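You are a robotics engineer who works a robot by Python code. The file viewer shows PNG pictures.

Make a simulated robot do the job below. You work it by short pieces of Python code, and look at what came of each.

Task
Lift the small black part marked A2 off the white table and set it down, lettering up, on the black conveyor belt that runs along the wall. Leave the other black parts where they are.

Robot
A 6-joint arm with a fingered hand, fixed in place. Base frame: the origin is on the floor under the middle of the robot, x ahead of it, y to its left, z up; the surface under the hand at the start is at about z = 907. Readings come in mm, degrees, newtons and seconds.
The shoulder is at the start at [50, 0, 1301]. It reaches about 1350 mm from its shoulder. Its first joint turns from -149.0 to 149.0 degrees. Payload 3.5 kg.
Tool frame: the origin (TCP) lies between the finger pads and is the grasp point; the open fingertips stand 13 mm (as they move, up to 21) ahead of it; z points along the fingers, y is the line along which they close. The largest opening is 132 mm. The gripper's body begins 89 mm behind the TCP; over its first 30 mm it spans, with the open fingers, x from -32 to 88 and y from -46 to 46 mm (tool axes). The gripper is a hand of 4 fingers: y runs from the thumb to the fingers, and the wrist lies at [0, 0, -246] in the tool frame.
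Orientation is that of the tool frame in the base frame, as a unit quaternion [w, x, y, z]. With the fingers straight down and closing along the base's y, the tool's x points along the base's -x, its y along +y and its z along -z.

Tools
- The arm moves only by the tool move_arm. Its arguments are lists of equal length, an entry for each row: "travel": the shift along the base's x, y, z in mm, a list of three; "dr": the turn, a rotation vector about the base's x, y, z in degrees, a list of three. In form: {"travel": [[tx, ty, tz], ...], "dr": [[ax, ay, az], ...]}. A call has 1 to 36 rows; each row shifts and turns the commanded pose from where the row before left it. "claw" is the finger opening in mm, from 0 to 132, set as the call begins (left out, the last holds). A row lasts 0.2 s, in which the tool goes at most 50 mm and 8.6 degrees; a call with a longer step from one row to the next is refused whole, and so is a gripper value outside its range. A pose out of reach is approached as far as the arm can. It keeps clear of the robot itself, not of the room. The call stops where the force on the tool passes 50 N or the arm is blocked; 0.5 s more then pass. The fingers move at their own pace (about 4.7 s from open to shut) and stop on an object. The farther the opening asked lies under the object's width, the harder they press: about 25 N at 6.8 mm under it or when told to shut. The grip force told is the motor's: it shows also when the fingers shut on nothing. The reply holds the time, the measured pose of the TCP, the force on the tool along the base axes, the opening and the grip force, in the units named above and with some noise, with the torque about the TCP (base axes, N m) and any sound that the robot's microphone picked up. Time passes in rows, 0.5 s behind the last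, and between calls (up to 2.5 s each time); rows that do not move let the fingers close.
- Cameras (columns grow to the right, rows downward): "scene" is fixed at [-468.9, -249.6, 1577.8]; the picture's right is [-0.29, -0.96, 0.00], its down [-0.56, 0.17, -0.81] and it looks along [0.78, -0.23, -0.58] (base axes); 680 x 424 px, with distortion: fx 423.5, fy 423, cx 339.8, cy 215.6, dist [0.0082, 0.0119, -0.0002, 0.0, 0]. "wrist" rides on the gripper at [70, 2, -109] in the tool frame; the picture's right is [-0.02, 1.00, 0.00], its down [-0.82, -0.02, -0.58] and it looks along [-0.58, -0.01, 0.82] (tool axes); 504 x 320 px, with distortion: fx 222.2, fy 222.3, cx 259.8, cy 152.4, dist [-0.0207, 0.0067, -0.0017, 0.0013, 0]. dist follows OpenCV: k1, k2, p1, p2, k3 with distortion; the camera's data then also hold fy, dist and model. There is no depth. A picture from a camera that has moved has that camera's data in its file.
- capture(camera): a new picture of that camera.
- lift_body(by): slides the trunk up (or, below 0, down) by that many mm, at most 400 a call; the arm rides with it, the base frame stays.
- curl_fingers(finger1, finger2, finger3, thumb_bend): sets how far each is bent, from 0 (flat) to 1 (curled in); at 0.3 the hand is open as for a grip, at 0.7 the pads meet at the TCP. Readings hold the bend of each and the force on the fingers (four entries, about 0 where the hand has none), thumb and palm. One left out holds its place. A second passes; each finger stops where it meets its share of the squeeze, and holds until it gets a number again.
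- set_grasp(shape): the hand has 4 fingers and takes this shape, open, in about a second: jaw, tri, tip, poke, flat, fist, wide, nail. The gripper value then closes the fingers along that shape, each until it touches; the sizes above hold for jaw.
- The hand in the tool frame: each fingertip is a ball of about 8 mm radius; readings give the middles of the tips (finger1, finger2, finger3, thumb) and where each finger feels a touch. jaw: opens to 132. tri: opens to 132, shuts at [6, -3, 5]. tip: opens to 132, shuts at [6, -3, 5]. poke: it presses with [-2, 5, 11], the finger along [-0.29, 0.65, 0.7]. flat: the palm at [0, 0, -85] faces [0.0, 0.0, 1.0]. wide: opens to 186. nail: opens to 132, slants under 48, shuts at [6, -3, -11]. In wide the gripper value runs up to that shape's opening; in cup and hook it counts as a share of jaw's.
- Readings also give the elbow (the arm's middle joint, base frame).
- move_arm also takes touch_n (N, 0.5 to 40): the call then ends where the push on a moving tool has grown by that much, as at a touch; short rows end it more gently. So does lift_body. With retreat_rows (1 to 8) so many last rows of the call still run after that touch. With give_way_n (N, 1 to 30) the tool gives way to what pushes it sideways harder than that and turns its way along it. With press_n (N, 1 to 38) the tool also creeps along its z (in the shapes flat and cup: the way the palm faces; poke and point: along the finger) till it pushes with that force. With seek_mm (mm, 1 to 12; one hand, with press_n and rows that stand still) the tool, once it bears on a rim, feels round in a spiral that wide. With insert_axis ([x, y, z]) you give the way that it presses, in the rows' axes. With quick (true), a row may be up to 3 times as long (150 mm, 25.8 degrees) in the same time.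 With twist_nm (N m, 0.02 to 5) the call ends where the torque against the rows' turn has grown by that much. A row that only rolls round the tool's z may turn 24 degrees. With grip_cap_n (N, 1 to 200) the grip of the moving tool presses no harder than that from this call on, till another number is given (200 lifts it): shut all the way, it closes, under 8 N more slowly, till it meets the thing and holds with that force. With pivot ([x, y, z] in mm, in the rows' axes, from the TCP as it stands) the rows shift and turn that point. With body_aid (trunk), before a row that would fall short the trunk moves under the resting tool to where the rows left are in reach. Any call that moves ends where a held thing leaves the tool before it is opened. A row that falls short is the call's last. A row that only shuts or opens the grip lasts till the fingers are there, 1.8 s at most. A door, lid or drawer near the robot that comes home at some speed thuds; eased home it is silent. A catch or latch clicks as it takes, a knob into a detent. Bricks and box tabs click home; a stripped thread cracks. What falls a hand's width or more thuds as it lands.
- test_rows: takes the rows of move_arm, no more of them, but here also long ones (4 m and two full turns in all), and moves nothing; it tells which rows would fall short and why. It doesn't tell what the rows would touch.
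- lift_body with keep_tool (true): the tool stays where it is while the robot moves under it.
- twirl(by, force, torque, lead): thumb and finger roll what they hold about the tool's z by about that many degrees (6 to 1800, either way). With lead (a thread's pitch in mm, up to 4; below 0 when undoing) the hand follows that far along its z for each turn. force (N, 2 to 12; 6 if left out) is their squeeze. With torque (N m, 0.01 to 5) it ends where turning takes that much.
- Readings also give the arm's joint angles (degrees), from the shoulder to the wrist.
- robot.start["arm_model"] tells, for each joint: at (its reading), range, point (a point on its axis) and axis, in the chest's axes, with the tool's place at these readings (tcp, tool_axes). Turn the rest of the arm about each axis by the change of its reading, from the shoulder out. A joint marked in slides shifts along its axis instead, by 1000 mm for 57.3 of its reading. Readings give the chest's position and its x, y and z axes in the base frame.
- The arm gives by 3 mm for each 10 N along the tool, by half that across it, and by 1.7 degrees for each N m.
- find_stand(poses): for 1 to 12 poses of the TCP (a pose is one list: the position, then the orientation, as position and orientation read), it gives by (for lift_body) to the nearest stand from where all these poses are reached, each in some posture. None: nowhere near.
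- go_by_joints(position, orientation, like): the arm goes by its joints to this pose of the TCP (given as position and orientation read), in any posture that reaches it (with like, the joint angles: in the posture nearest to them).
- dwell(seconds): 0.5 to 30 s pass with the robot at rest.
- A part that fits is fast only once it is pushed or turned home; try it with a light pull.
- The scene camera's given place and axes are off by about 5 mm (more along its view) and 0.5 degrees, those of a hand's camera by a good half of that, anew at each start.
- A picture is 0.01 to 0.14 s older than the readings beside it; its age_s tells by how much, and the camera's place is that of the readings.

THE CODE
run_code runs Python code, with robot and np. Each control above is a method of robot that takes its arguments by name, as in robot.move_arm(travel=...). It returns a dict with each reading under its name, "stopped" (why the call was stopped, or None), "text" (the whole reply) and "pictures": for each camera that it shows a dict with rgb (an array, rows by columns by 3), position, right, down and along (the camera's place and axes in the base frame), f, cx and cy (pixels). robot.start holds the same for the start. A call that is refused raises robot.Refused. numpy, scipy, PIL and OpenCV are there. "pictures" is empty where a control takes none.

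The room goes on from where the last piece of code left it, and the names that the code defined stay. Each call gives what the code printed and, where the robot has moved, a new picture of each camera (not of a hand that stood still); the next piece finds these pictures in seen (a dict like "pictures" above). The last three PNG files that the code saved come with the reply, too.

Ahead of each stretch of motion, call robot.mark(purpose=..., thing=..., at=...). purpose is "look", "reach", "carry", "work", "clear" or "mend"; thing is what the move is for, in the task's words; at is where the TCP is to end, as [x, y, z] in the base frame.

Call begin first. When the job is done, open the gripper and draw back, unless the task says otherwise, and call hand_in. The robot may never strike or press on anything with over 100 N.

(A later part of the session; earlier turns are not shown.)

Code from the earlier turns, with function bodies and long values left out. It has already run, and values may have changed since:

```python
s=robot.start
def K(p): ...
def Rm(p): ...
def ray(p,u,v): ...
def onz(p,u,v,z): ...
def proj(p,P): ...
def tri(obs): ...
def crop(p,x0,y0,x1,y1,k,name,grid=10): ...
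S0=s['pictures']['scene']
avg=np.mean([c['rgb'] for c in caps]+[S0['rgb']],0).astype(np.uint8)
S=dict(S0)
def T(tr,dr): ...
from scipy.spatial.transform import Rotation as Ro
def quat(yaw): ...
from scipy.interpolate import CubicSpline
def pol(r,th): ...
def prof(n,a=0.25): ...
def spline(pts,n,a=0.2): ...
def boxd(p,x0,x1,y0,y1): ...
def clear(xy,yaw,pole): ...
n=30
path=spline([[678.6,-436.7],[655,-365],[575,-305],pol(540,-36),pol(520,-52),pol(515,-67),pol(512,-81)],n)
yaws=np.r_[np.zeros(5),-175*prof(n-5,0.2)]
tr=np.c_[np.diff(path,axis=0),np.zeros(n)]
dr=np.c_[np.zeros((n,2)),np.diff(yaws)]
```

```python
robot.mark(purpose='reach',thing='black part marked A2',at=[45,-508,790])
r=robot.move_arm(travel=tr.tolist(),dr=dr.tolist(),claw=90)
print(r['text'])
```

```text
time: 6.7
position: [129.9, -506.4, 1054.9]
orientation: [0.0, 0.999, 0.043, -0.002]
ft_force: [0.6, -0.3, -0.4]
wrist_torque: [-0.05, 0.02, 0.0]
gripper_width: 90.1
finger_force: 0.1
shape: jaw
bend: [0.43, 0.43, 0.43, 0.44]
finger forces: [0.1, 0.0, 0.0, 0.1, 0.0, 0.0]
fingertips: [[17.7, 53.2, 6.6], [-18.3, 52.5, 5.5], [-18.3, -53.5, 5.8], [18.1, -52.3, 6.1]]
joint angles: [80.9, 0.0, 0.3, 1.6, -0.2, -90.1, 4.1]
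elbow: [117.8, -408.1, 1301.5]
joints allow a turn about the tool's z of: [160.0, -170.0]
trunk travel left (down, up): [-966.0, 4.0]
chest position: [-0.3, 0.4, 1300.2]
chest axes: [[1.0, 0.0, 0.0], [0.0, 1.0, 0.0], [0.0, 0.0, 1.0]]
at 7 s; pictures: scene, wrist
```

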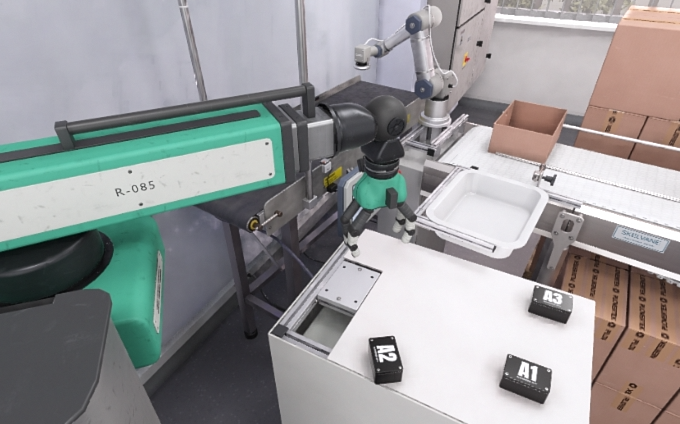

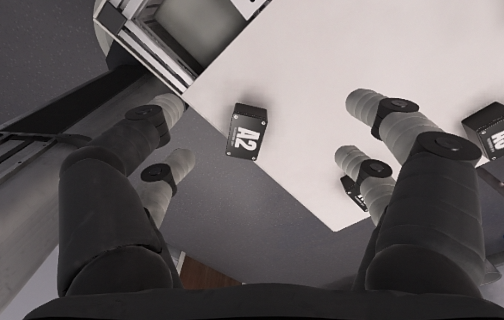

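```python
W1=seen['wrist'];S1=seen['scene']
print({k:v for k,v in W1.items() if k!='rgb'})
ws=[robot.capture(camera='wrist')['pictures']['wrist'] for i in range(4)]
wavg=np.mean([w['rgb'] for w in ws]+[W1['rgb']],0)
crop((255*(wavg/255)**0.7).astype(np.uint8),210,90,285,170,13,'w1.png')
crop(S1,335,180,425,265,10,'s1.png')
def Rq(q): return Ro.from_quat([q[1],q[2],q[3],q[0]])
tips=Rq(r['orientation']).apply(np.array(r['fingertips']))+r['position']
print(proj(S0,tips))
```

```text
{'position': array([ 198.9, -501.6, 1162.8]), 'right': array([ 0.1, -1. , -0. ]), 'down': array([-0.8, -0. ,  0.6]), 'along': array([-0.6, -0. , -0.8]), 'f': 222.2, 'cx': 259.8, 'cy': 152.4, 'fy': 222.3, 'dist': array([-0.,  0., -0.,  0.,  0.]), 'model': 'radial', 'age_s': 0.028}
[[396.6 231.4]
 [405.  241.4]
 [355.7 254.5]
 [348.8 243.2]]
at 7 s; pictures: w1.png, s1.png
```

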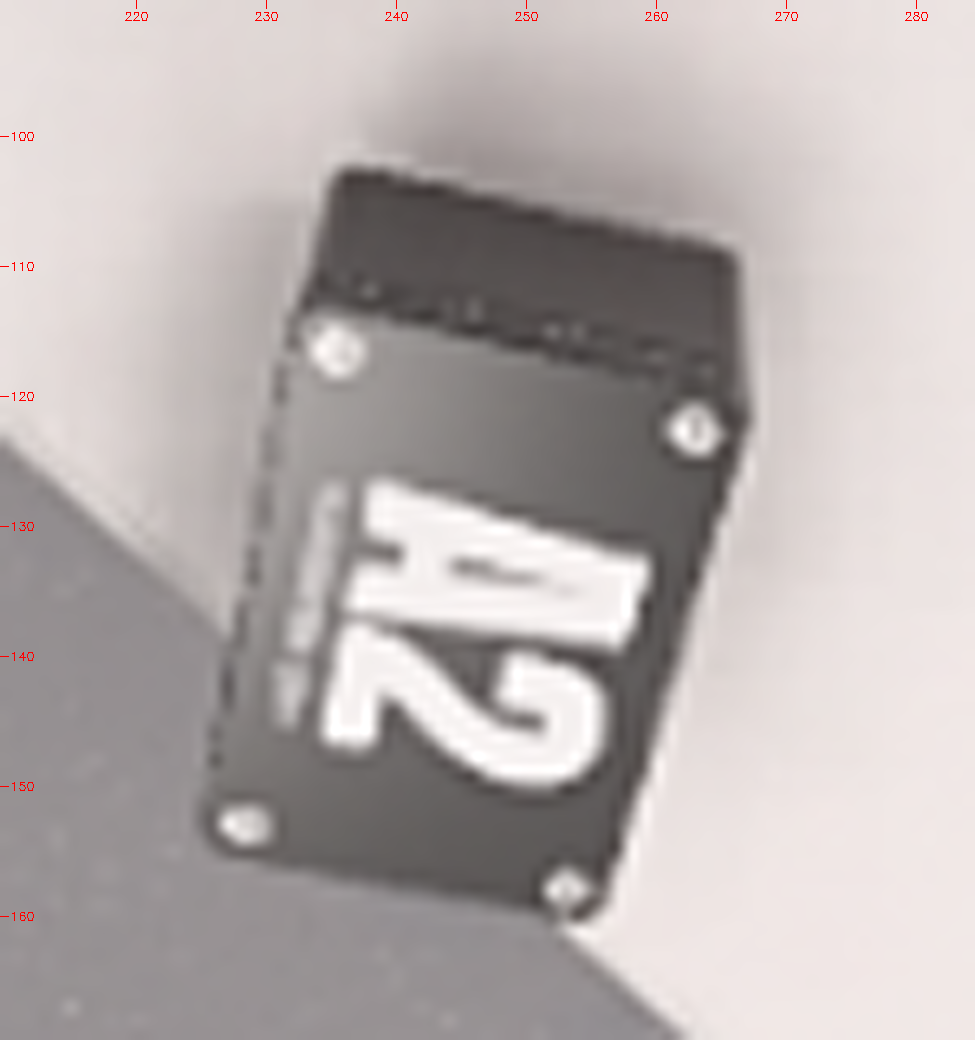

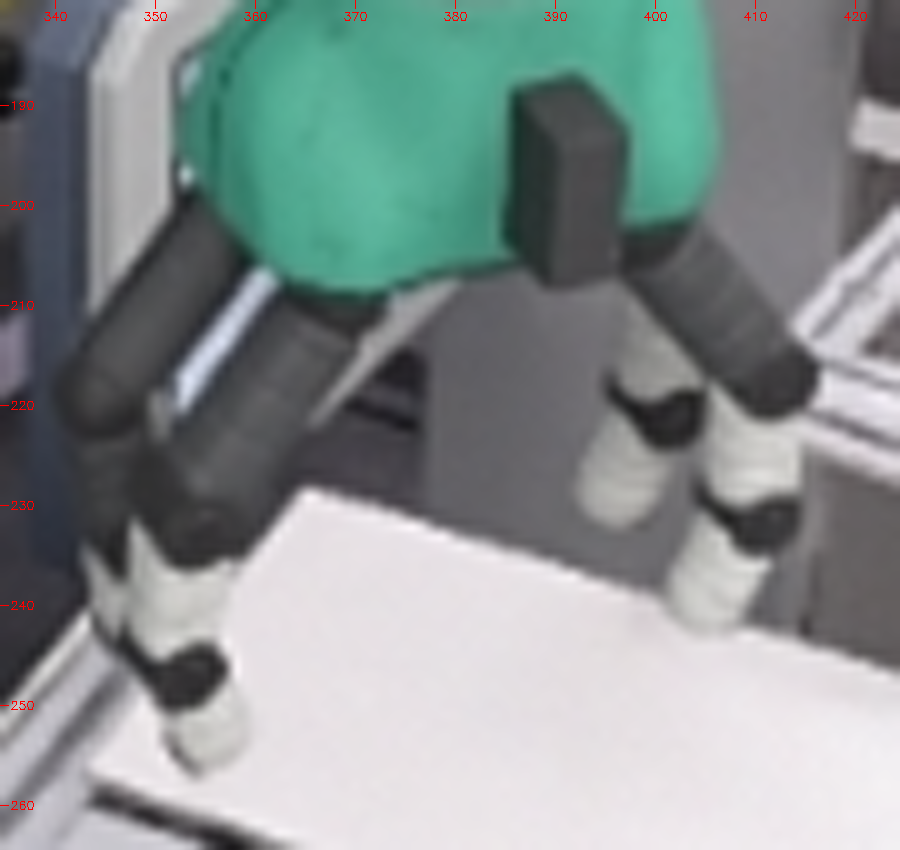

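```python
S=dict(S0); S['cx']=S0['cx']-0.5; S['cy']=S0['cy']-2.6
sp=[(371.3,339.7),(391.6,337.5),(399.6,367),(377.9,369.2)]
wp=[(235.4,116.3),(262.9,122.5),(253,157.9),(228.3,152.8)]
X=[]
for a,b in zip(sp,wp):
    x,e=tri([(S,*a),(W1,*b)]);X.append(x);print(x,e)
X=np.array(X);C=X.mean(0);zt=C[2];print('centre',C)
for cam,pp in((S,sp),(W1,wp)):
    Y=np.array([onz(cam,*p,zt) for p in pp]); L=(Y[0]-Y[3]+Y[1]-Y[2])/2;Wd=(Y[0]-Y[1]+Y[3]-Y[2])/2
    print(Y.mean(0),np.linalg.norm(L),np.degrees(np.arctan2(L[1],L[0])),np.linalg.norm(Wd),np.degrees(np.arctan2(Wd[1],Wd[0]))-90)
print('table corner',tri([(S,327.3,357.5),(W1,181.5,96)]))
print('width', np.linalg.norm(onz(W1,228.3,134,zt)-onz(W1,261.5,141,zt)))
# height: near face in scene (top edge / bottom edge), far face in wrist
e=np.array([np.cos(np.radians(-10)),np.sin(np.radians(-10)),0])
print('top ends',(onz(S,389,370.7,zt)-C)@e,(onz(W1,250,116.3,zt)-C)@e)
for h in (30,35,40,45): print(h,(onz(S,388,382.9,zt-h)-C)@e,(onz(W1,251,105,zt-h)-C)@e)
```

```text
[  45.8 -473.7  856.8] [array([ 0.1, -0. ]), array([-0.1, -0. ])]
[  38.3 -515.8  857.6] [array([ 0.2, -0. ]), array([-0.2, -0.1])]
[ -30.6 -503.7  857.7] [array([ 0.1, -0. ]), array([-0.1, -0. ])]
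[ -22.8 -461.7  857.3] [array([ 0., -0.]), array([-0., -0.])]
centre [   7.7 -488.7  857.4]
[   7.7 -488.6  857.4] 69.58504750397819 -9.789806654699358 42.65409680946308 -9.770401716059013
[   7.6 -488.9  857.4] 70.00936641751085 -10.052149221808799 43.016747949741934 -10.829482314057643
table corner (array([  57.5, -382.6,  818. ]), [array([0.2, 0. ]), array([-0.3, -0.1])])
width 54.666088330658795
top ends -40.420016744208745 40.353889058041354
30 -46.899726016214785 45.56368977138587
35 -43.8084996633909 43.40232533850137
40 -40.71727331056695 41.24096090561692
45 -37.62604695774312 39.079596472732426
at 7 s; pictures: none, as the robot has not moved
```

```python
cur=path[-1]; goal=np.array([7.7,-488.8])
n2=7
p2=spline([cur,pol(502,-88),goal],n2,0.35); y2=-15.1*prof(n2,0.35)
tr2=np.c_[np.diff(p2,axis=0),np.zeros(n2)]; dr2=np.c_[np.zeros((n2,2)),np.diff(y2)]
t=robot.test_rows(travel=tr2.tolist(),dr=dr2.tolist())['text'];print(t)
assert 'every row' in t
robot.mark(purpose='reach',thing='black part marked A2',at=[7.7,-488.8,839])
r=robot.move_arm(travel=tr2.tolist(),dr=dr2.tolist());print(r['text'])
if r['stopped'] is None and np.linalg.norm(np.array(r['position'][:2])-goal)<4:
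    r=robot.lift_body(by=-160);print(r['text'])
```

```text
every row is in reach
fingertips at the last pose, as now bent (base frame): [[16.0, -545.0, 1048.0], [-19.0, -539.0, 1048.0], [-1.0, -435.0, 1048.0], [35.0, -441.0, 1048.0]]
time: 8.5
position: [6.9, -490.2, 1053.2]
orientation: [-0.002, 0.996, -0.085, 0.0]
ft_force: [0.7, 0.1, -0.3]
wrist_torque: [0.0, -0.01, -0.01]
gripper_width: 90.1
finger_force: 0.0
shape: jaw
bend: [0.43, 0.43, 0.43, 0.44]
finger forces: [0.0, 0.0, 0.1, 0.1, 0.1, 0.0]
fingertips: [[17.7, 53.2, 6.6], [-18.3, 52.5, 5.5], [-18.3, -53.5, 5.8], [18.1, -52.3, 6.1]]
joint angles: [95.0, 0.0, 0.1, 0.6, -0.1, -90.3, 4.9]
elbow: [19.7, -391.0, 1302.5]
joints allow a turn about the tool's z of: [160.0, -170.0]
trunk travel left (down, up): [-966.0, 4.0]
chest position: [-0.3, 0.4, 1300.2]
chest axes: [[1.0, 0.0, 0.0001], [0.0, 1.0, -0.0001], [-0.0001, 0.0001, 1.0]]
time: 10.8
position: [6.1, -491.6, 894.3]
orientation: [-0.002, 0.996, -0.085, -0.001]
ft_force: [-0.2, -0.2, 0.5]
wrist_torque: [-0.01, 0.01, -0.03]
gripper_width: 90.1
finger_force: 0.0
shape: jaw
bend: [0.43, 0.43, 0.43, 0.44]
finger forces: [0.1, 0.0, 0.1, 0.0, 0.1, 0.0]
fingertips: [[17.7, 53.2, 6.6], [-18.3, 52.5, 5.5], [-18.3, -53.5, 5.8], [18.1, -52.3, 6.1]]
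joint angles: [94.9, 0.0, 0.1, 0.6, -0.2, -90.3, 4.9]
elbow: [17.0, -392.2, 1139.7]
trunk travel left (down, up): [-806.0, 164.0]
chest position: [-0.2, -0.2, 1140.5]
chest axes: [[1.0, 0.0, 0.0], [0.0, 1.0, 0.0], [0.0, 0.0, 1.0]]
at 11 s; pictures: scene, wrist
```

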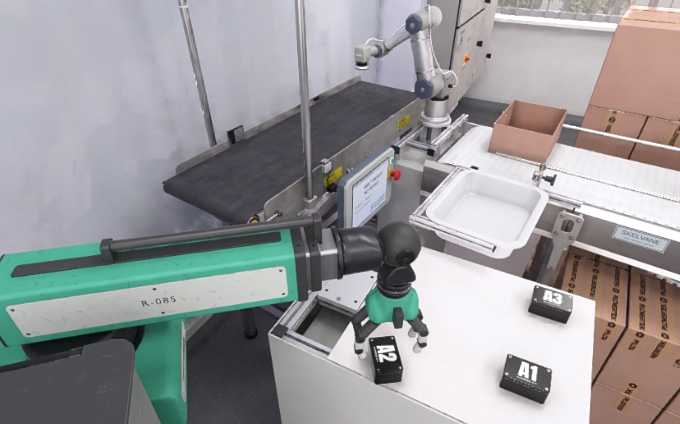

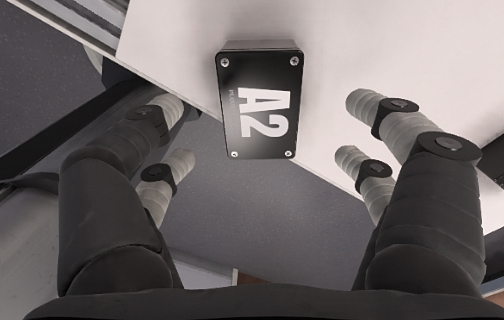

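```python
W2=seen['wrist']
def cen(p,u,v,rad=5):
    g=p['rgb'].astype(float).mean(2); u0,v0=int(round(u)),int(round(v))
    yy,xx=np.mgrid[v0-rad:v0+rad+1,u0-rad:u0+rad+1]; a=g[yy,xx]; m=((xx-u)**2+(yy-v)**2<=rad**2)&(a>95)
    return xx[m].mean(),yy[m].mean()
wp2=[cen(W2,*p) for p in [(225,62),(294,61),(288.5,153.5),(234.5,154.5)]];print(np.array(wp2))
X=np.array([tri([(W1,*a),(W2,*b)])[0] for a,b in zip(wp,wp2)]);print(X,X.mean(0))
X=np.array([tri([(S,*a),(W2,*b)])[0] for a,b in zip(sp,wp2)]);print(X,X.mean(0))
print('in tool',Rq(r['orientation']).inv().apply(X-r['position']))
```

```text
[[224.5  62.3]
 [293.9  60.7]
 [288.  153.3]
 [234.5 154.5]]
[[  42.7 -473.4  850.6]
 [  35.6 -517.3  853.1]
 [-135.5 -505.8  718.6]
 [ -32.4 -459.9  846.3]] [ -22.4 -489.1  817.2]
[[  44.7 -474.1  857.7]
 [  37.3 -516.4  858.8]
 [ -31.7 -504.2  859.3]
 [ -24.5 -462.1  859.4]] [   6.4 -489.2  858.8]
in tool [[ 35.1 -23.6  36.6]
 [ 35.   19.3  35.4]
 [-35.1  19.   35. ]
 [-35.1 -23.7  35.1]]
at 11 s; pictures: none, as the robot has not moved
```

```python
r=robot.lift_body(by=-53,touch_n=8);print(r['text'])
if r['stopped'] is None:
    r=robot.move_arm(travel=[[0,0,0]]*2,dr=[[0,0,0]]*2,claw=45,grip_cap_n=20);print(r['text'])
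```

```text
time: 14.6
position: [6.6, -489.5, 840.7]
orientation: [-0.002, 0.996, -0.085, -0.001]
ft_force: [1.5, 0.0, 0.9]
wrist_torque: [0.02, -0.01, -0.03]
gripper_width: 90.1
finger_force: 0.1
shape: jaw
bend: [0.43, 0.43, 0.43, 0.44]
finger forces: [0.0, 0.1, 0.0, 0.0, 0.0, 0.0]
fingertips: [[17.7, 53.2, 6.6], [-18.3, 52.5, 5.5], [-18.3, -53.5, 5.8], [18.1, -52.3, 6.1]]
joint angles: [94.9, 0.0, 0.1, 0.6, -0.2, -90.3, 4.9]
elbow: [14.8, -390.2, 1085.4]
trunk travel left (down, up): [-753.0, 217.0]
chest position: [-0.1, 1.2, 1086.7]
chest axes: [[1.0, 0.0, 0.0], [0.0, 1.0, 0.0], [0.0, 0.0, 1.0]]
time: 16.5
position: [6.6, -489.6, 840.8]
orientation: [-0.002, 0.996, -0.085, -0.001]
ft_force: [0.2, 0.5, -0.3]
mean force: [0.0, -0.02, 0.14]
wrist_torque: [-0.01, 0.0, -0.03]
gripper_width: 50.0
finger_force: 18.9
shape: jaw
bend: [0.56, 0.56, 0.55, 0.54]
finger forces: [17.6, 17.6, 17.4, 0.0, 17.9, 0.0]
fingertips: [[18.7, 30.3, 4.9], [-17.2, 31.6, 4.7], [-18.2, -33.1, 4.9], [18.2, -33.0, 5.1]]
touch: [[18.2, 26.3, 5.0], [-18.9, 26.6, 4.2], [-18.2, -27.5, 5.1], [18.0, -28.3, 4.5]]
joint angles: [94.9, 0.0, 0.1, 0.6, -0.2, -90.3, 4.9]
elbow: [14.8, -390.2, 1085.4]
joints allow a turn about the tool's z of: [160.0, -170.0]
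trunk travel left (down, up): [-753.0, 217.0]
chest position: [-0.1, 1.2, 1086.7]
chest axes: [[1.0, 0.0, 0.0], [0.0, 1.0, 0.0], [0.0, 0.0, 1.0]]
at 17 s; pictures: scene, wrist
```

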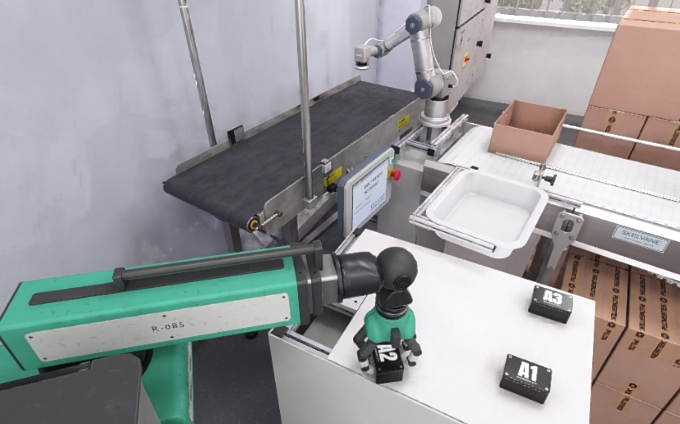

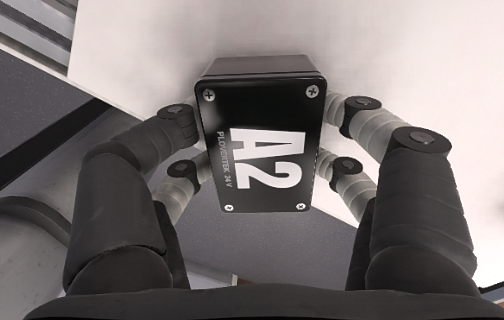

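```python
zg=r['position'][2]; Wg=seen['wrist']
goal=np.array([700.,-300.])
n3=26
p3=spline([[7.7,-488.8],pol(497,-75),pol(500,-57),pol(520,-40),[575,-303],goal],n3,0.25)
y3=48.3*prof(n3,0.25)
for pole in ([590,-475],[560,-469],[520,-545]):
    print(min(int(clear(p,-190.1+y,pole)) for p,y in zip(p3,y3)))
tr3=np.c_[np.diff(p3,axis=0),np.zeros(n3)]; dr3=np.c_[np.zeros((n3,2)),np.diff(y3)]
print(np.linalg.norm(tr3,axis=1).max(), np.linalg.norm(p3-[50,0],axis=1).min(), proj(S,[*goal,907]))
robot.mark(purpose='carry',thing='black part marked A2',at=[700,-300,930])
r=robot.lift_body(by=165);print(r['text'])
T(tr3.tolist(),dr3.tolist())
```

```text
65
55
110
34.60539397678589 489.6092062028963 [[246.  175.9]]
time: 18.9
position: [6.9, -489.9, 1006.9]
orientation: [-0.002, 0.996, -0.085, -0.001]
ft_force: [0.1, 0.8, 0.1]
wrist_torque: [0.0, -0.01, 0.03]
gripper_width: 50.0
finger_force: 18.3
shape: jaw
bend: [0.56, 0.56, 0.55, 0.54]
finger forces: [17.3, 17.2, 17.2, 0.0, 17.2, 0.1]
fingertips: [[18.7, 30.3, 4.9], [-17.2, 31.6, 4.7], [-18.2, -33.1, 4.9], [18.2, -33.0, 5.1]]
touch: [[18.4, 25.8, 5.4], [-17.9, 26.8, 6.0], [-17.8, -27.7, 5.4], [17.9, -29.3, 5.1]]
joint angles: [94.9, 0.0, 0.1, 0.6, -0.2, -90.2, 4.9]
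elbow: [18.9, -390.4, 1254.0]
trunk travel left (down, up): [-918.0, 52.0]
chest position: [1.0, 0.4, 1253.3]
chest axes: [[1.0, 0.0, 0.0], [0.0, 1.0, 0.0001], [0.0, -0.0001, 1.0]]
every row is in reach
fingertips at the last pose, as now bent (base frame): [[733.0, -315.0, 1001.0], [705.0, -338.0, 1001.0], [665.0, -287.0, 1001.0], [693.0, -265.0, 1001.0]]
--
at 19 s; pictures: scene, wrist
```

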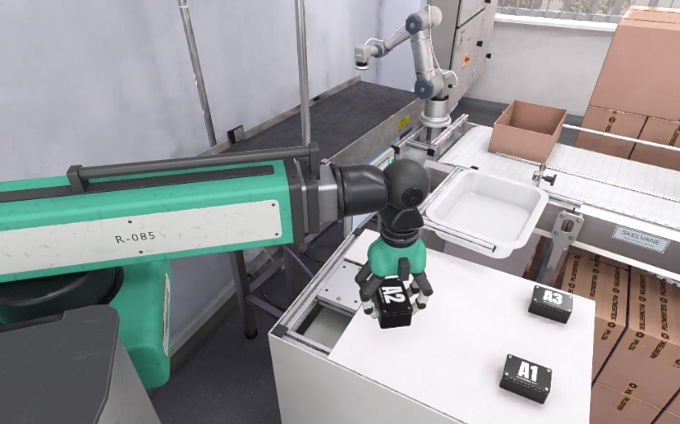

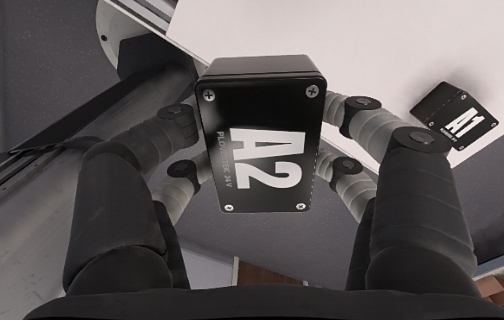

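```python
r=robot.move_arm(travel=tr3.tolist(),dr=dr3.tolist());print(r['text'])
```

```text
time: 20.3
position: [127.9, -488.8, 1006.7]
orientation: [0.0, 1.0, -0.02, -0.001]
ft_force: [-0.4, 0.4, -0.4]
wrist_torque: [-0.01, 0.02, 0.02]
gripper_width: 43.4
finger_force: 0.0
shape: jaw
bend: [0.58, 0.58, 0.58, 0.56]
finger forces: [0.0, 0.0, 0.1, 0.0, 0.0, 0.0]
fingertips: [[17.3, 27.7, 4.8], [-17.8, 26.8, 4.9], [-17.6, -28.3, 5.0], [17.4, -29.0, 5.6]]
joint angles: [81.0, 0.0, 0.2, 0.6, -0.1, -90.0, 11.3]
elbow: [112.5, -391.5, 1254.4]
joints allow a turn about the tool's z of: [160.0, -180.0]
trunk travel left (down, up): [-918.0, 52.0]
chest position: [1.1, 0.5, 1253.3]
chest axes: [[1.0, -0.0001, -0.0001], [0.0001, 1.0, 0.0], [0.0001, 0.0, 1.0]]
heard: thud
stopped in row 6: the held thing left the tool; the commanded pose is now the measured one
at 20 s; pictures: scene, wrist
```

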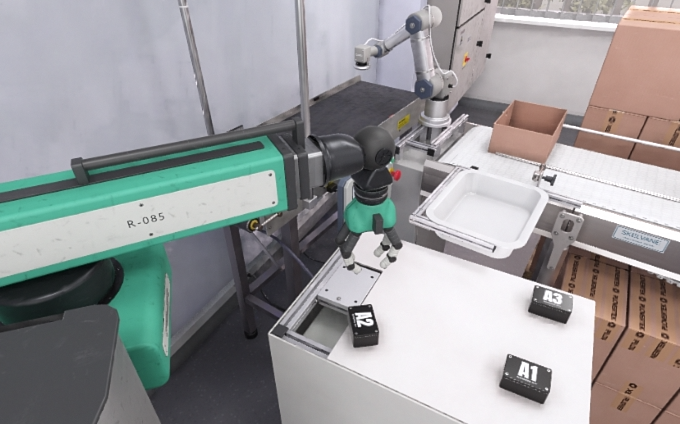

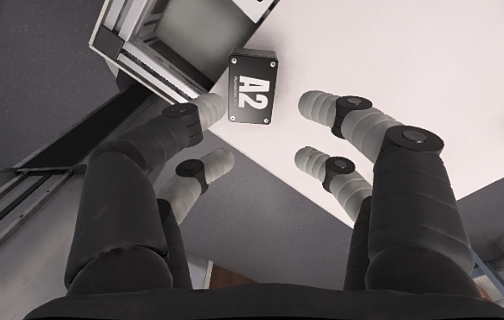

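```python
W3=robot.capture(camera='wrist')['pictures']['wrist'];S3=robot.capture(camera='scene')['pictures']['scene']
crop((255*(W3['rgb']/255)**0.7).astype(np.uint8),205,35,300,140,10,'w3.png')
crop(S3,330,285,400,360,14,'s3.png')
```

```text
at 20 s; pictures: w3.png, s3.png
```

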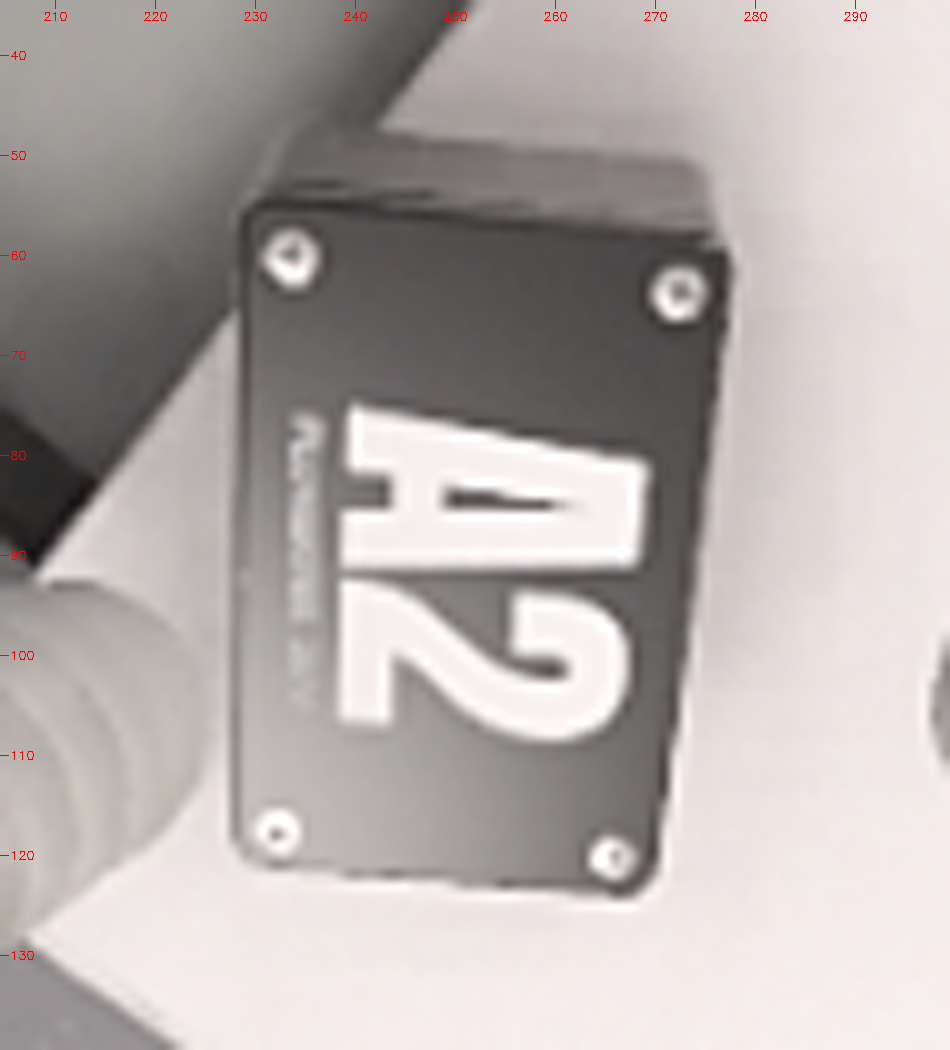

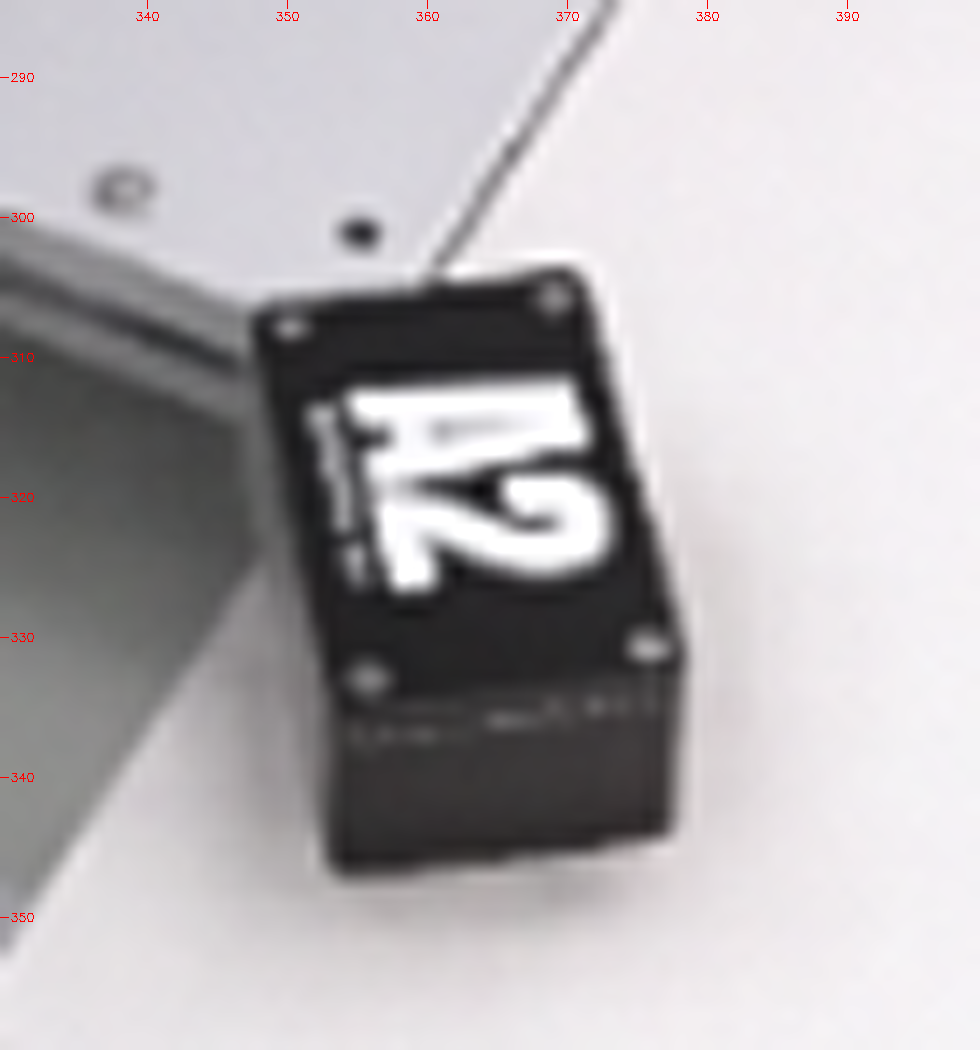

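```python
sp3=[(350.2,307.7),(369,305.7),(375.8,330.7),(355.8,333)]
wp3=[(233.6,60.3),(272.3,63.8),(265.6,120.2),(232.1,117.7)]
X=[]
for a,b in zip(sp3,wp3):
    x,e=tri([(S,*a),(W3,*b)]);X.append(x);print(x,e)
X=np.array(X);C3=X.mean(0);L=(X[0]-X[3]+X[1]-X[2])/2;h3=np.degrees(np.arctan2(L[1],L[0]))
print(C3,h3,'radius',np.linalg.norm(C3[:2]-[50,0]))
print('yaw now',(Rq(r['orientation'])*Rq(quat(180)).inv()).as_rotvec(degrees=True))
am=s['arm_model']; print('rmin',np.hypot(628.6,437.8)-(7.42+8.97)*1000/57.3)
```

```text
[ 140.3 -459.4  856.6] [array([0.4, 0. ]), array([-0.7, -0.2])]
[ 133.8 -501.7  856.6] [array([ 0.4, -0. ]), array([-0.8, -0.2])]
[  64.6 -491.3  856.7] [array([ 0.3, -0. ]), array([-0.5, -0.1])]
[  71.  -448.8  856.8] [array([0.2, 0. ]), array([-0.3, -0.1])]
[ 102.4 -475.3  856.7] -8.631808766964376 radius 478.19026395117885
yaw now [ 0.   0.1 -2.3]
rmin 479.9947641358893
at 20 s; pictures: none, as the robot has not moved
```

```python
cur=np.array(r['position'][:2]); g=np.array([102.2,-477.8])
n4=6; f=np.diff(prof(n4,0.4))
tr4=np.c_[np.outer(f,g-cur),np.zeros(n4)]; dr4=np.c_[np.zeros((n4,2)),f*(-8.7+2.3)]
t=robot.test_rows(travel=tr4.tolist(),dr=dr4.tolist())['text'];print(t)
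assert 'every row' in t
robot.mark(purpose='mend',thing='black part marked A2',at=[102.2,-477.8,838])
r=robot.move_arm(travel=tr4.tolist(),dr=dr4.tolist(),claw=85,grip_cap_n=200);print(r['text'])
if r['stopped'] is None and np.linalg.norm(np.array(r['position'][:2])-g)<5:
    r=robot.lift_body(by=-120);print(r['text'])
```

```text
would fall short: row 5 (row 5: joint 2, 3 at its end (1 is at the shoulder); short by 7.0 mm and 1.0 degrees; no clear posture reaches the last pose from here; with body_aid the robot looks for a place from which the rows are in reach)
fingertips at the last pose, as now bent (base frame): [[115.0, -508.0, 1001.0], [79.0, -503.0, 1001.0], [88.0, -447.0, 1001.0], [124.0, -452.0, 1001.0]]
Traceback (most recent call last):
  File "code18", line 6, in <module>
    assert 'every row' in t
           ^^^^^^^^^^^^^^^^
AssertionError
at 20 s; pictures: scene, wrist
```

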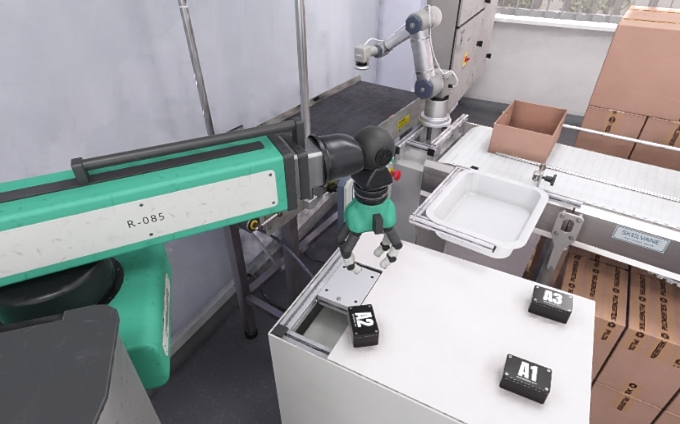

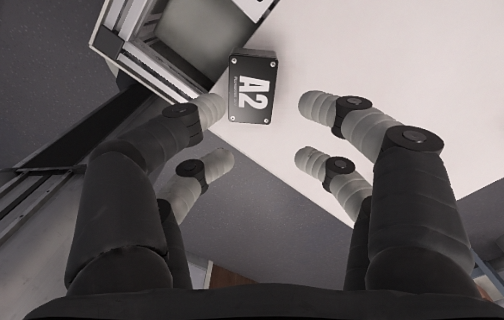

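```python
g=np.array([102.3,-475.0]); Rc=Rq(r['orientation'])
for tilt in (1.5,2,2.5,3):
    ax=np.array([np.cos(np.radians(-8.7)),np.sin(np.radians(-8.7)),0])
    Rg=Ro.from_rotvec(ax*tilt,degrees=True)*Rq(quat(-188.7))
    rv=(Rg*Rc.inv()).as_rotvec(degrees=True)
    tr4=np.outer(f,[*(g-cur),246*(1-np.cos(np.radians(tilt)))]); dr4=np.outer(f,rv)
    print(tilt,rv);T(tr4.tolist(),dr4.tolist())
```

```text
1.5 [ 1.5 -0.3 -6.4]
would fall short: row 6 (row 6: joint 2, 3 at its end (1 is at the shoulder); short by 4.0 mm and 1.0 degrees; no clear posture reaches the last pose from here; with body_aid the robot looks for a place from which the rows are in reach)
fingertips at the last pose, as now bent (base frame): [[115.0, -505.0, 1001.0], [80.0, -500.0, 1001.0], [88.0, -445.0, 1002.0], [124.0, -449.0, 1002.0]]
--
2 [ 2.  -0.3 -6.4]
every row is in reach
fingertips at the last pose, as now bent (base frame): [[115.0, -505.0, 1000.0], [80.0, -500.0, 1000.0], [88.0, -444.0, 1002.0], [124.0, -449.0, 1002.0]]
--
2.5 [ 2.5 -0.4 -6.4]
every row is in reach
fingertips at the last pose, as now bent (base frame): [[115.0, -505.0, 1000.0], [80.0, -500.0, 1000.0], [88.0, -444.0, 1003.0], [124.0, -449.0, 1003.0]]
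--
3 [ 3.  -0.4 -6.4]
every row is in reach
fingertips at the last pose, as now bent (base frame): [[115.0, -505.0, 1000.0], [80.0, -500.0, 1000.0], [88.0, -444.0, 1003.0], [124.0, -449.0, 1003.0]]
--
at 20 s; pictures: scene, wrist
```

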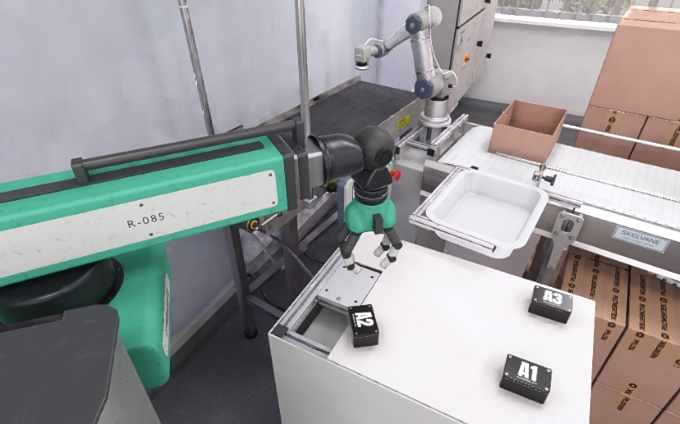

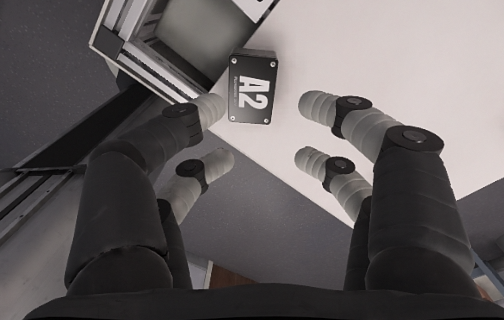

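```python
tilt=2.5
Rg=Ro.from_rotvec(ax*tilt,degrees=True)*Rq(quat(-188.7)); rv=(Rg*Rc.inv()).as_rotvec(degrees=True)
tr4=np.outer(f,[*(g-cur),0.2]); dr4=np.outer(f,rv)
robot.mark(purpose='mend',thing='black part marked A2',at=[102.3,-475,839])
r=robot.move_arm(travel=tr4.tolist(),dr=dr4.tolist(),claw=85,grip_cap_n=200);print(r['text'])
if r['stopped'] is None and np.linalg.norm(np.array(r['position'][:2])-g)<5:
    r=robot.lift_body(by=-122);print(r['text'])
```

```text
time: 21.9
position: [101.4, -474.4, 1007.1]
orientation: [-0.023, 0.997, -0.075, 0.003]
ft_force: [0.2, -0.1, -0.4]
wrist_torque: [0.01, 0.01, 0.03]
gripper_width: 83.8
finger_force: 0.1
shape: jaw
bend: [0.44, 0.44, 0.44, 0.45]
finger forces: [0.0, 0.0, 0.0, 0.1, 0.0, 0.0]
fingertips: [[18.4, 49.7, 4.9], [-17.2, 50.7, 5.0], [-17.9, -50.3, 5.0], [18.2, -50.4, 4.6]]
joint angles: [84.2, 0.0, 0.1, 0.4, 0.8, -92.4, 14.4]
elbow: [90.2, -383.9, 1254.1]
joints allow a turn about the tool's z of: [150.0, -180.0]
trunk travel left (down, up): [-918.0, 52.0]
chest position: [1.0, 0.5, 1253.3]
chest axes: [[1.0, 0.0, 0.0], [0.0, 1.0, 0.0], [0.0, 0.0, 1.0]]
time: 23.6
position: [101.6, -474.9, 882.7]
orientation: [-0.023, 0.997, -0.075, 0.003]
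ft_force: [-0.5, 0.1, -0.2]
wrist_torque: [0.0, 0.04, 0.0]
gripper_width: 83.8
finger_force: 0.0
shape: jaw
bend: [0.44, 0.44, 0.44, 0.45]
finger forces: [0.0, 0.0, 0.1, 0.0, 0.1, 0.0]
fingertips: [[18.4, 49.7, 4.9], [-17.2, 50.7, 5.0], [-17.9, -50.3, 5.0], [18.2, -50.4, 4.6]]
joint angles: [84.2, 0.0, 0.1, 0.3, 0.8, -92.4, 14.4]
elbow: [87.3, -386.5, 1126.4]
trunk travel left (down, up): [-796.0, 174.0]
chest position: [0.7, 0.2, 1130.1]
chest axes: [[1.0, 0.0, 0.0], [0.0, 1.0, 0.0], [0.0, 0.0, 1.0]]
at 24 s; pictures: scene, wrist
```

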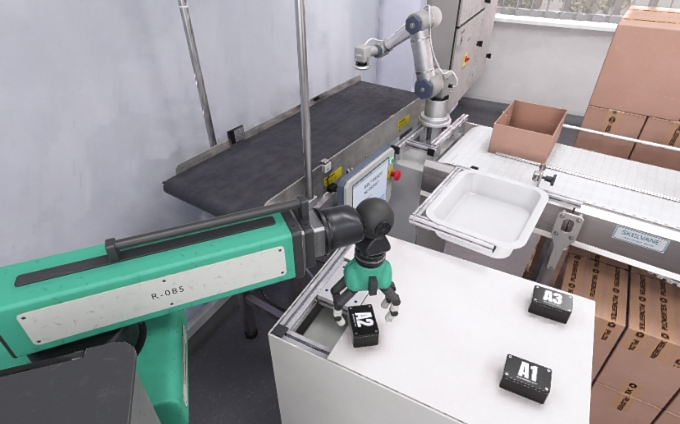

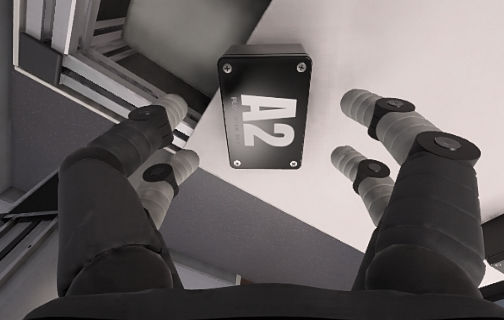

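```python
W4=seen['wrist']
wp4=[cen(W4,*p) for p in [(227,68.5),(301.5,67),(293.5,164),(237,163.5)]]
X=np.array([tri([(S,*a),(W4,*b)])[0] for a,b in zip(sp3,wp4)]);print(X,X.mean(0))
off=X.mean(0)[:2]-r['position'][:2];print(off)
assert np.linalg.norm(off)<4
r=robot.lift_body(by=-44.5,touch_n=8);print(r['text'])
if r['stopped'] is None:
    r=robot.move_arm(travel=[[0,0,0]]*3,dr=[[0,0,0]]*3,claw=40);print(r['text'])
```

```text
[[ 139.2 -458.8  857.9]
 [ 133.  -501.3  857.8]
 [  63.3 -490.7  858.5]
 [  69.9 -448.6  858.1]] [ 101.4 -474.8  858.1]
[-0.2  0.1]
time: 26.8
position: [101.7, -474.1, 840.2]
orientation: [-0.023, 0.997, -0.075, 0.003]
ft_force: [0.5, 0.2, -0.6]
wrist_torque: [-0.02, 0.01, 0.01]
gripper_width: 83.8
finger_force: 0.0
shape: jaw
bend: [0.44, 0.44, 0.44, 0.45]
finger forces: [0.0, 0.0, 0.1, 0.1, 0.0, 0.1]
fingertips: [[18.4, 49.7, 4.9], [-17.2, 50.7, 5.0], [-17.9, -50.3, 5.0], [18.2, -50.4, 4.6]]
joint angles: [84.2, 0.0, 0.1, 0.3, 0.8, -92.5, 14.4]
elbow: [88.6, -387.0, 1086.9]
trunk travel left (down, up): [-751.0, 219.0]
chest position: [-0.7, 0.1, 1086.1]
chest axes: [[1.0, 0.0, 0.0], [0.0, 1.0, 0.0], [0.0, 0.0, 1.0]]
time: 28.4
position: [101.8, -474.1, 840.2]
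orientation: [-0.023, 0.997, -0.075, 0.003]
ft_force: [0.4, 0.2, 0.5]
mean force: [0.14, 0.07, 0.12]
wrist_torque: [0.03, 0.0, 0.01]
gripper_width: 50.7
finger_force: 25.2
shape: jaw
bend: [0.55, 0.55, 0.56, 0.54]
finger forces: [20.9, 21.3, 21.1, 0.1, 20.9, 0.0]
fingertips: [[17.5, 31.9, 5.2], [-18.2, 33.3, 3.8], [-17.8, -31.8, 4.1], [18.3, -32.4, 3.8]]
touch: [[17.6, 27.9, 5.0], [-18.4, 28.6, 5.0], [-18.2, -27.2, 3.8], [18.0, -26.9, 4.4]]
joint angles: [84.2, 0.0, 0.1, 0.3, 0.8, -92.5, 14.4]
elbow: [88.6, -387.0, 1086.9]
joints allow a turn about the tool's z of: [150.0, -180.0]
trunk travel left (down, up): [-751.0, 219.0]
chest position: [-0.7, 0.1, 1086.1]
chest axes: [[1.0, 0.0, 0.0], [0.0, 1.0, 0.0], [0.0, 0.0, 1.0]]
at 28 s; pictures: scene, wrist
```

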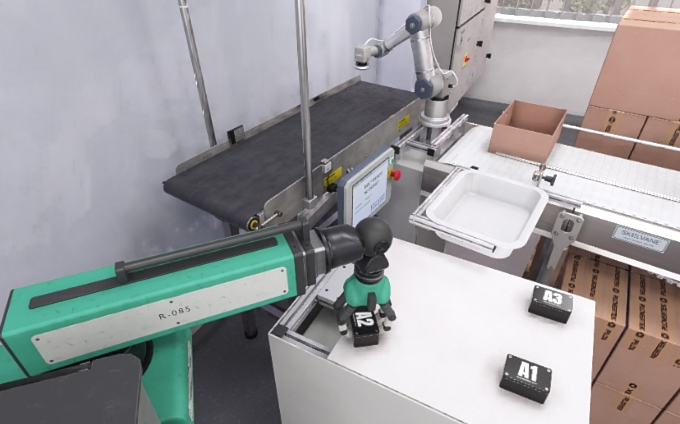

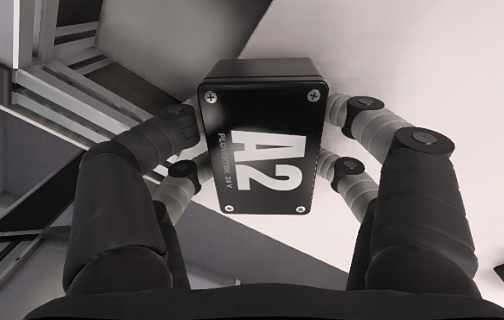

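```python
zg=r['position'][2]; Wg=seen['wrist']
robot.mark(purpose='carry',thing='black part marked A2',at=[700,-300,930])
r=robot.lift_body(by=155);print(r['text'])
Wl=robot.capture(camera='wrist')['pictures']['wrist']
pp=[(211,97),(314,95),(301,209.5),(229,208.5)]
print(np.array([cen(Wg,*p,6) for p in pp]).ravel()); print(np.array([cen(Wl,*p,6) for p in pp]).ravel())
n3=34
p3=spline([g,pol(492,-70),pol(500,-56),pol(520,-40),[575,-303],goal],n3,0.3)
y3=47*prof(n3,0.3)
for pole in ([590,-475],[560,-469],[520,-545]):
    print(min(int(clear(p,-188.7+y,pole)) for p,y in zip(p3,y3)))
tr3=np.c_[np.diff(p3,axis=0),np.zeros(n3)]; dr3=np.c_[np.zeros((n3,2)),np.diff(y3)]
print(np.linalg.norm(tr3,axis=1).max())
T(tr3.tolist(),dr3.tolist())
```

```text
time: 30.7
position: [101.8, -474.5, 995.6]
orientation: [-0.023, 0.997, -0.075, 0.003]
ft_force: [-1.1, -0.4, -0.1]
wrist_torque: [-0.02, -0.01, -0.03]
gripper_width: 50.7
finger_force: 25.1
shape: jaw
bend: [0.55, 0.55, 0.56, 0.54]
finger forces: [20.9, 21.3, 21.1, 0.0, 20.9, 0.1]
fingertips: [[17.5, 31.9, 5.2], [-18.2, 33.3, 3.8], [-17.8, -31.8, 4.1], [18.3, -32.4, 3.8]]
touch: [[18.5, 28.0, 5.3], [-18.1, 28.3, 5.5], [-17.7, -26.4, 3.8], [17.9, -27.5, 3.5]]
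joint angles: [84.1, 0.0, 0.1, 0.3, 0.8, -92.4, 14.4]
elbow: [90.1, -382.1, 1238.8]
trunk travel left (down, up): [-906.0, 64.0]
chest position: [-1.0, 0.2, 1240.8]
chest axes: [[1.0, 0.0, 0.0], [0.0, 1.0, 0.0], [0.0, 0.0, 1.0]]
[211.2  98.  314.4  94.9 300.5 209.7 228.9 209. ]
[211.1  97.8 315.1  95.2 300.4 209.5 228.8 208.5]
65
56
109
23.99827871312861
every row is in reach
fingertips at the last pose, as now bent (base frame): [[733.0, -313.0, 989.0], [706.0, -336.0, 990.0], [665.0, -286.0, 992.0], [693.0, -263.0, 992.0]]
--
at 31 s; pictures: scene, wrist
```

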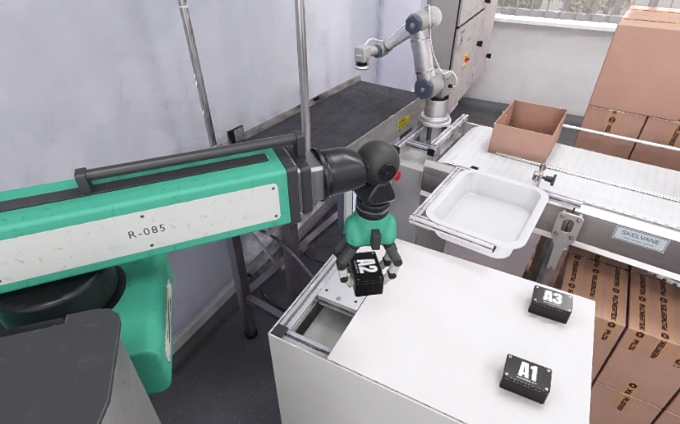

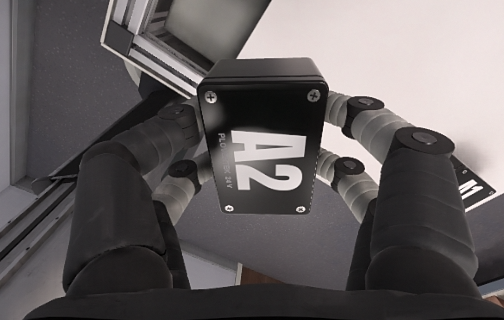

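```python
r=robot.move_arm(travel=tr3.tolist(),dr=dr3.tolist());print(r['text'])
```

```text
time: 38.0
position: [698.7, -300.7, 994.4]
orientation: [-0.02, 0.944, 0.331, -0.008]
ft_force: [-0.3, 0.0, -0.4]
wrist_torque: [0.03, -0.02, -0.01]
gripper_width: 50.7
finger_force: 24.7
shape: jaw
bend: [0.55, 0.55, 0.56, 0.54]
finger forces: [20.9, 21.2, 21.1, 0.1, 21.0, 0.0]
fingertips: [[17.5, 31.9, 5.2], [-18.2, 33.3, 3.8], [-17.8, -31.8, 4.1], [18.3, -32.4, 3.8]]
touch: [[18.2, 28.1, 6.0], [-18.5, 28.1, 5.3], [-18.1, -26.8, 3.6], [17.7, -27.0, 4.6]]
joint angles: [25.1, 0.0, 6.9, 7.1, 0.9, -92.1, 26.4]
elbow: [613.3, -263.6, 1240.0]
joints allow a turn about the tool's z of: [140.0, -190.0]
trunk travel left (down, up): [-906.0, 64.0]
chest position: [-0.9, 0.3, 1241.2]
chest axes: [[1.0, 0.0, 0.0], [0.0, 1.0, 0.0], [0.0, 0.0, 1.0]]
at 38 s; pictures: scene, wrist
```

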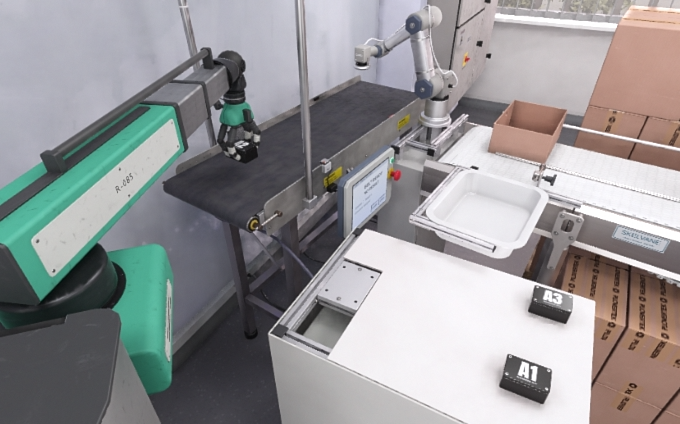

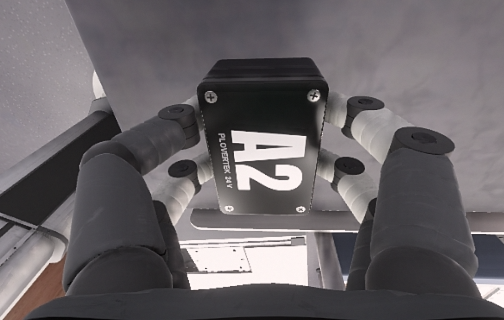

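```python
r=robot.lift_body(by=-70,touch_n=3);print(r['text'])
```

```text
time: 43.0
position: [699.1, -299.4, 926.2]
orientation: [-0.019, 0.944, 0.331, -0.007]
ft_force: [0.1, -0.8, 7.0]
wrist_torque: [-0.04, 0.01, 0.01]
gripper_width: 50.7
finger_force: 25.0
shape: jaw
bend: [0.55, 0.55, 0.56, 0.54]
finger forces: [21.5, 21.5, 21.4, 0.0, 21.3, 0.0]
fingertips: [[17.5, 31.8, 4.7], [-18.2, 33.3, 3.8], [-17.8, -31.8, 4.1], [18.3, -32.4, 3.8]]
touch: [[17.8, 27.8, 5.1], [-17.7, 27.8, 5.3], [-18.1, -27.0, 3.8], [17.7, -27.1, 4.7]]
joint angles: [25.1, 0.0, 6.9, 7.1, 0.9, -92.1, 26.4]
elbow: [614.3, -266.1, 1172.4]
trunk travel left (down, up): [-837.0, 133.0]
chest position: [-1.5, -0.5, 1173.5]
chest axes: [[1.0, 0.0, 0.0004], [0.0, 1.0, -0.0002], [-0.0004, 0.0002, 1.0]]
stopped: the force on the tool changed by as much as was asked; the commanded pose is now the measured one
at 43 s; pictures: scene, wrist
```

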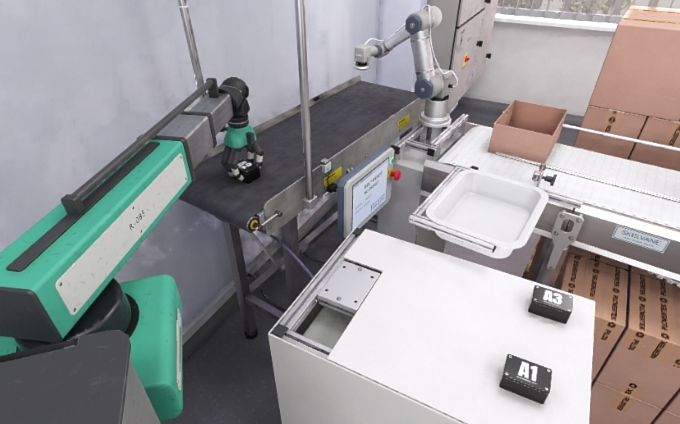

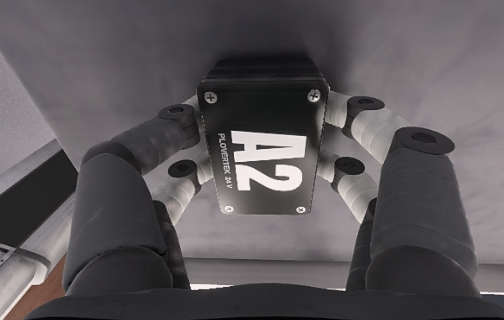

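```python
robot.mark(purpose='clear',thing='black part marked A2',at=[699,-300,1050])
r=robot.move_arm(travel=[[0,0,0]],dr=[[0,0,0]],claw=90);print(r['text'])
if r['gripper_width']>75:
    r=robot.lift_body(by=124);print(r['text'])
```

```text
time: 45.2
position: [699.2, -299.5, 925.8]
orientation: [-0.02, 0.944, 0.331, -0.008]
ft_force: [-0.8, -0.2, 0.0]
mean force: [0.15, -0.24, 2.09]
wrist_torque: [0.02, -0.03, -0.01]
gripper_width: 86.2
finger_force: 0.0
shape: jaw
bend: [0.43, 0.43, 0.43, 0.44]
finger forces: [0.0, 0.0, 0.0, 0.0, 0.0, 0.0]
fingertips: [[18.2, 52.4, 4.6], [-18.0, 52.6, 4.3], [-17.7, -52.6, 4.9], [18.2, -52.0, 5.6]]
joint angles: [25.1, 0.0, 6.9, 7.1, 0.9, -92.1, 26.4]
elbow: [614.3, -266.1, 1172.4]
joints allow a turn about the tool's z of: [140.0, -190.0]
trunk travel left (down, up): [-837.0, 133.0]
chest position: [-1.1, -0.7, 1173.4]
chest axes: [[1.0, 0.0, 0.0], [0.0, 1.0, 0.0], [0.0, 0.0, 1.0]]
time: 47.0
position: [698.1, -299.4, 1051.6]
orientation: [-0.02, 0.944, 0.331, -0.008]
ft_force: [0.2, -0.4, 0.1]
wrist_torque: [0.0, -0.01, 0.02]
gripper_width: 86.3
finger_force: 0.0
shape: jaw
bend: [0.43, 0.43, 0.43, 0.44]
finger forces: [0.0, 0.0, 0.0, 0.0, 0.1, 0.1]
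fingertips: [[18.2, 52.4, 4.6], [-18.0, 52.6, 4.3], [-17.7, -52.6, 4.9], [18.2, -52.0, 5.6]]
joint angles: [25.1, 0.0, 6.9, 7.1, 0.9, -92.1, 26.4]
elbow: [616.5, -263.2, 1296.6]
trunk travel left (down, up): [-961.0, 9.0]
chest position: [0.1, -0.7, 1297.6]
chest axes: [[1.0, 0.0, 0.0001], [0.0, 1.0, 0.0], [-0.0001, 0.0, 1.0]]
at 47 s; pictures: scene, wrist
```

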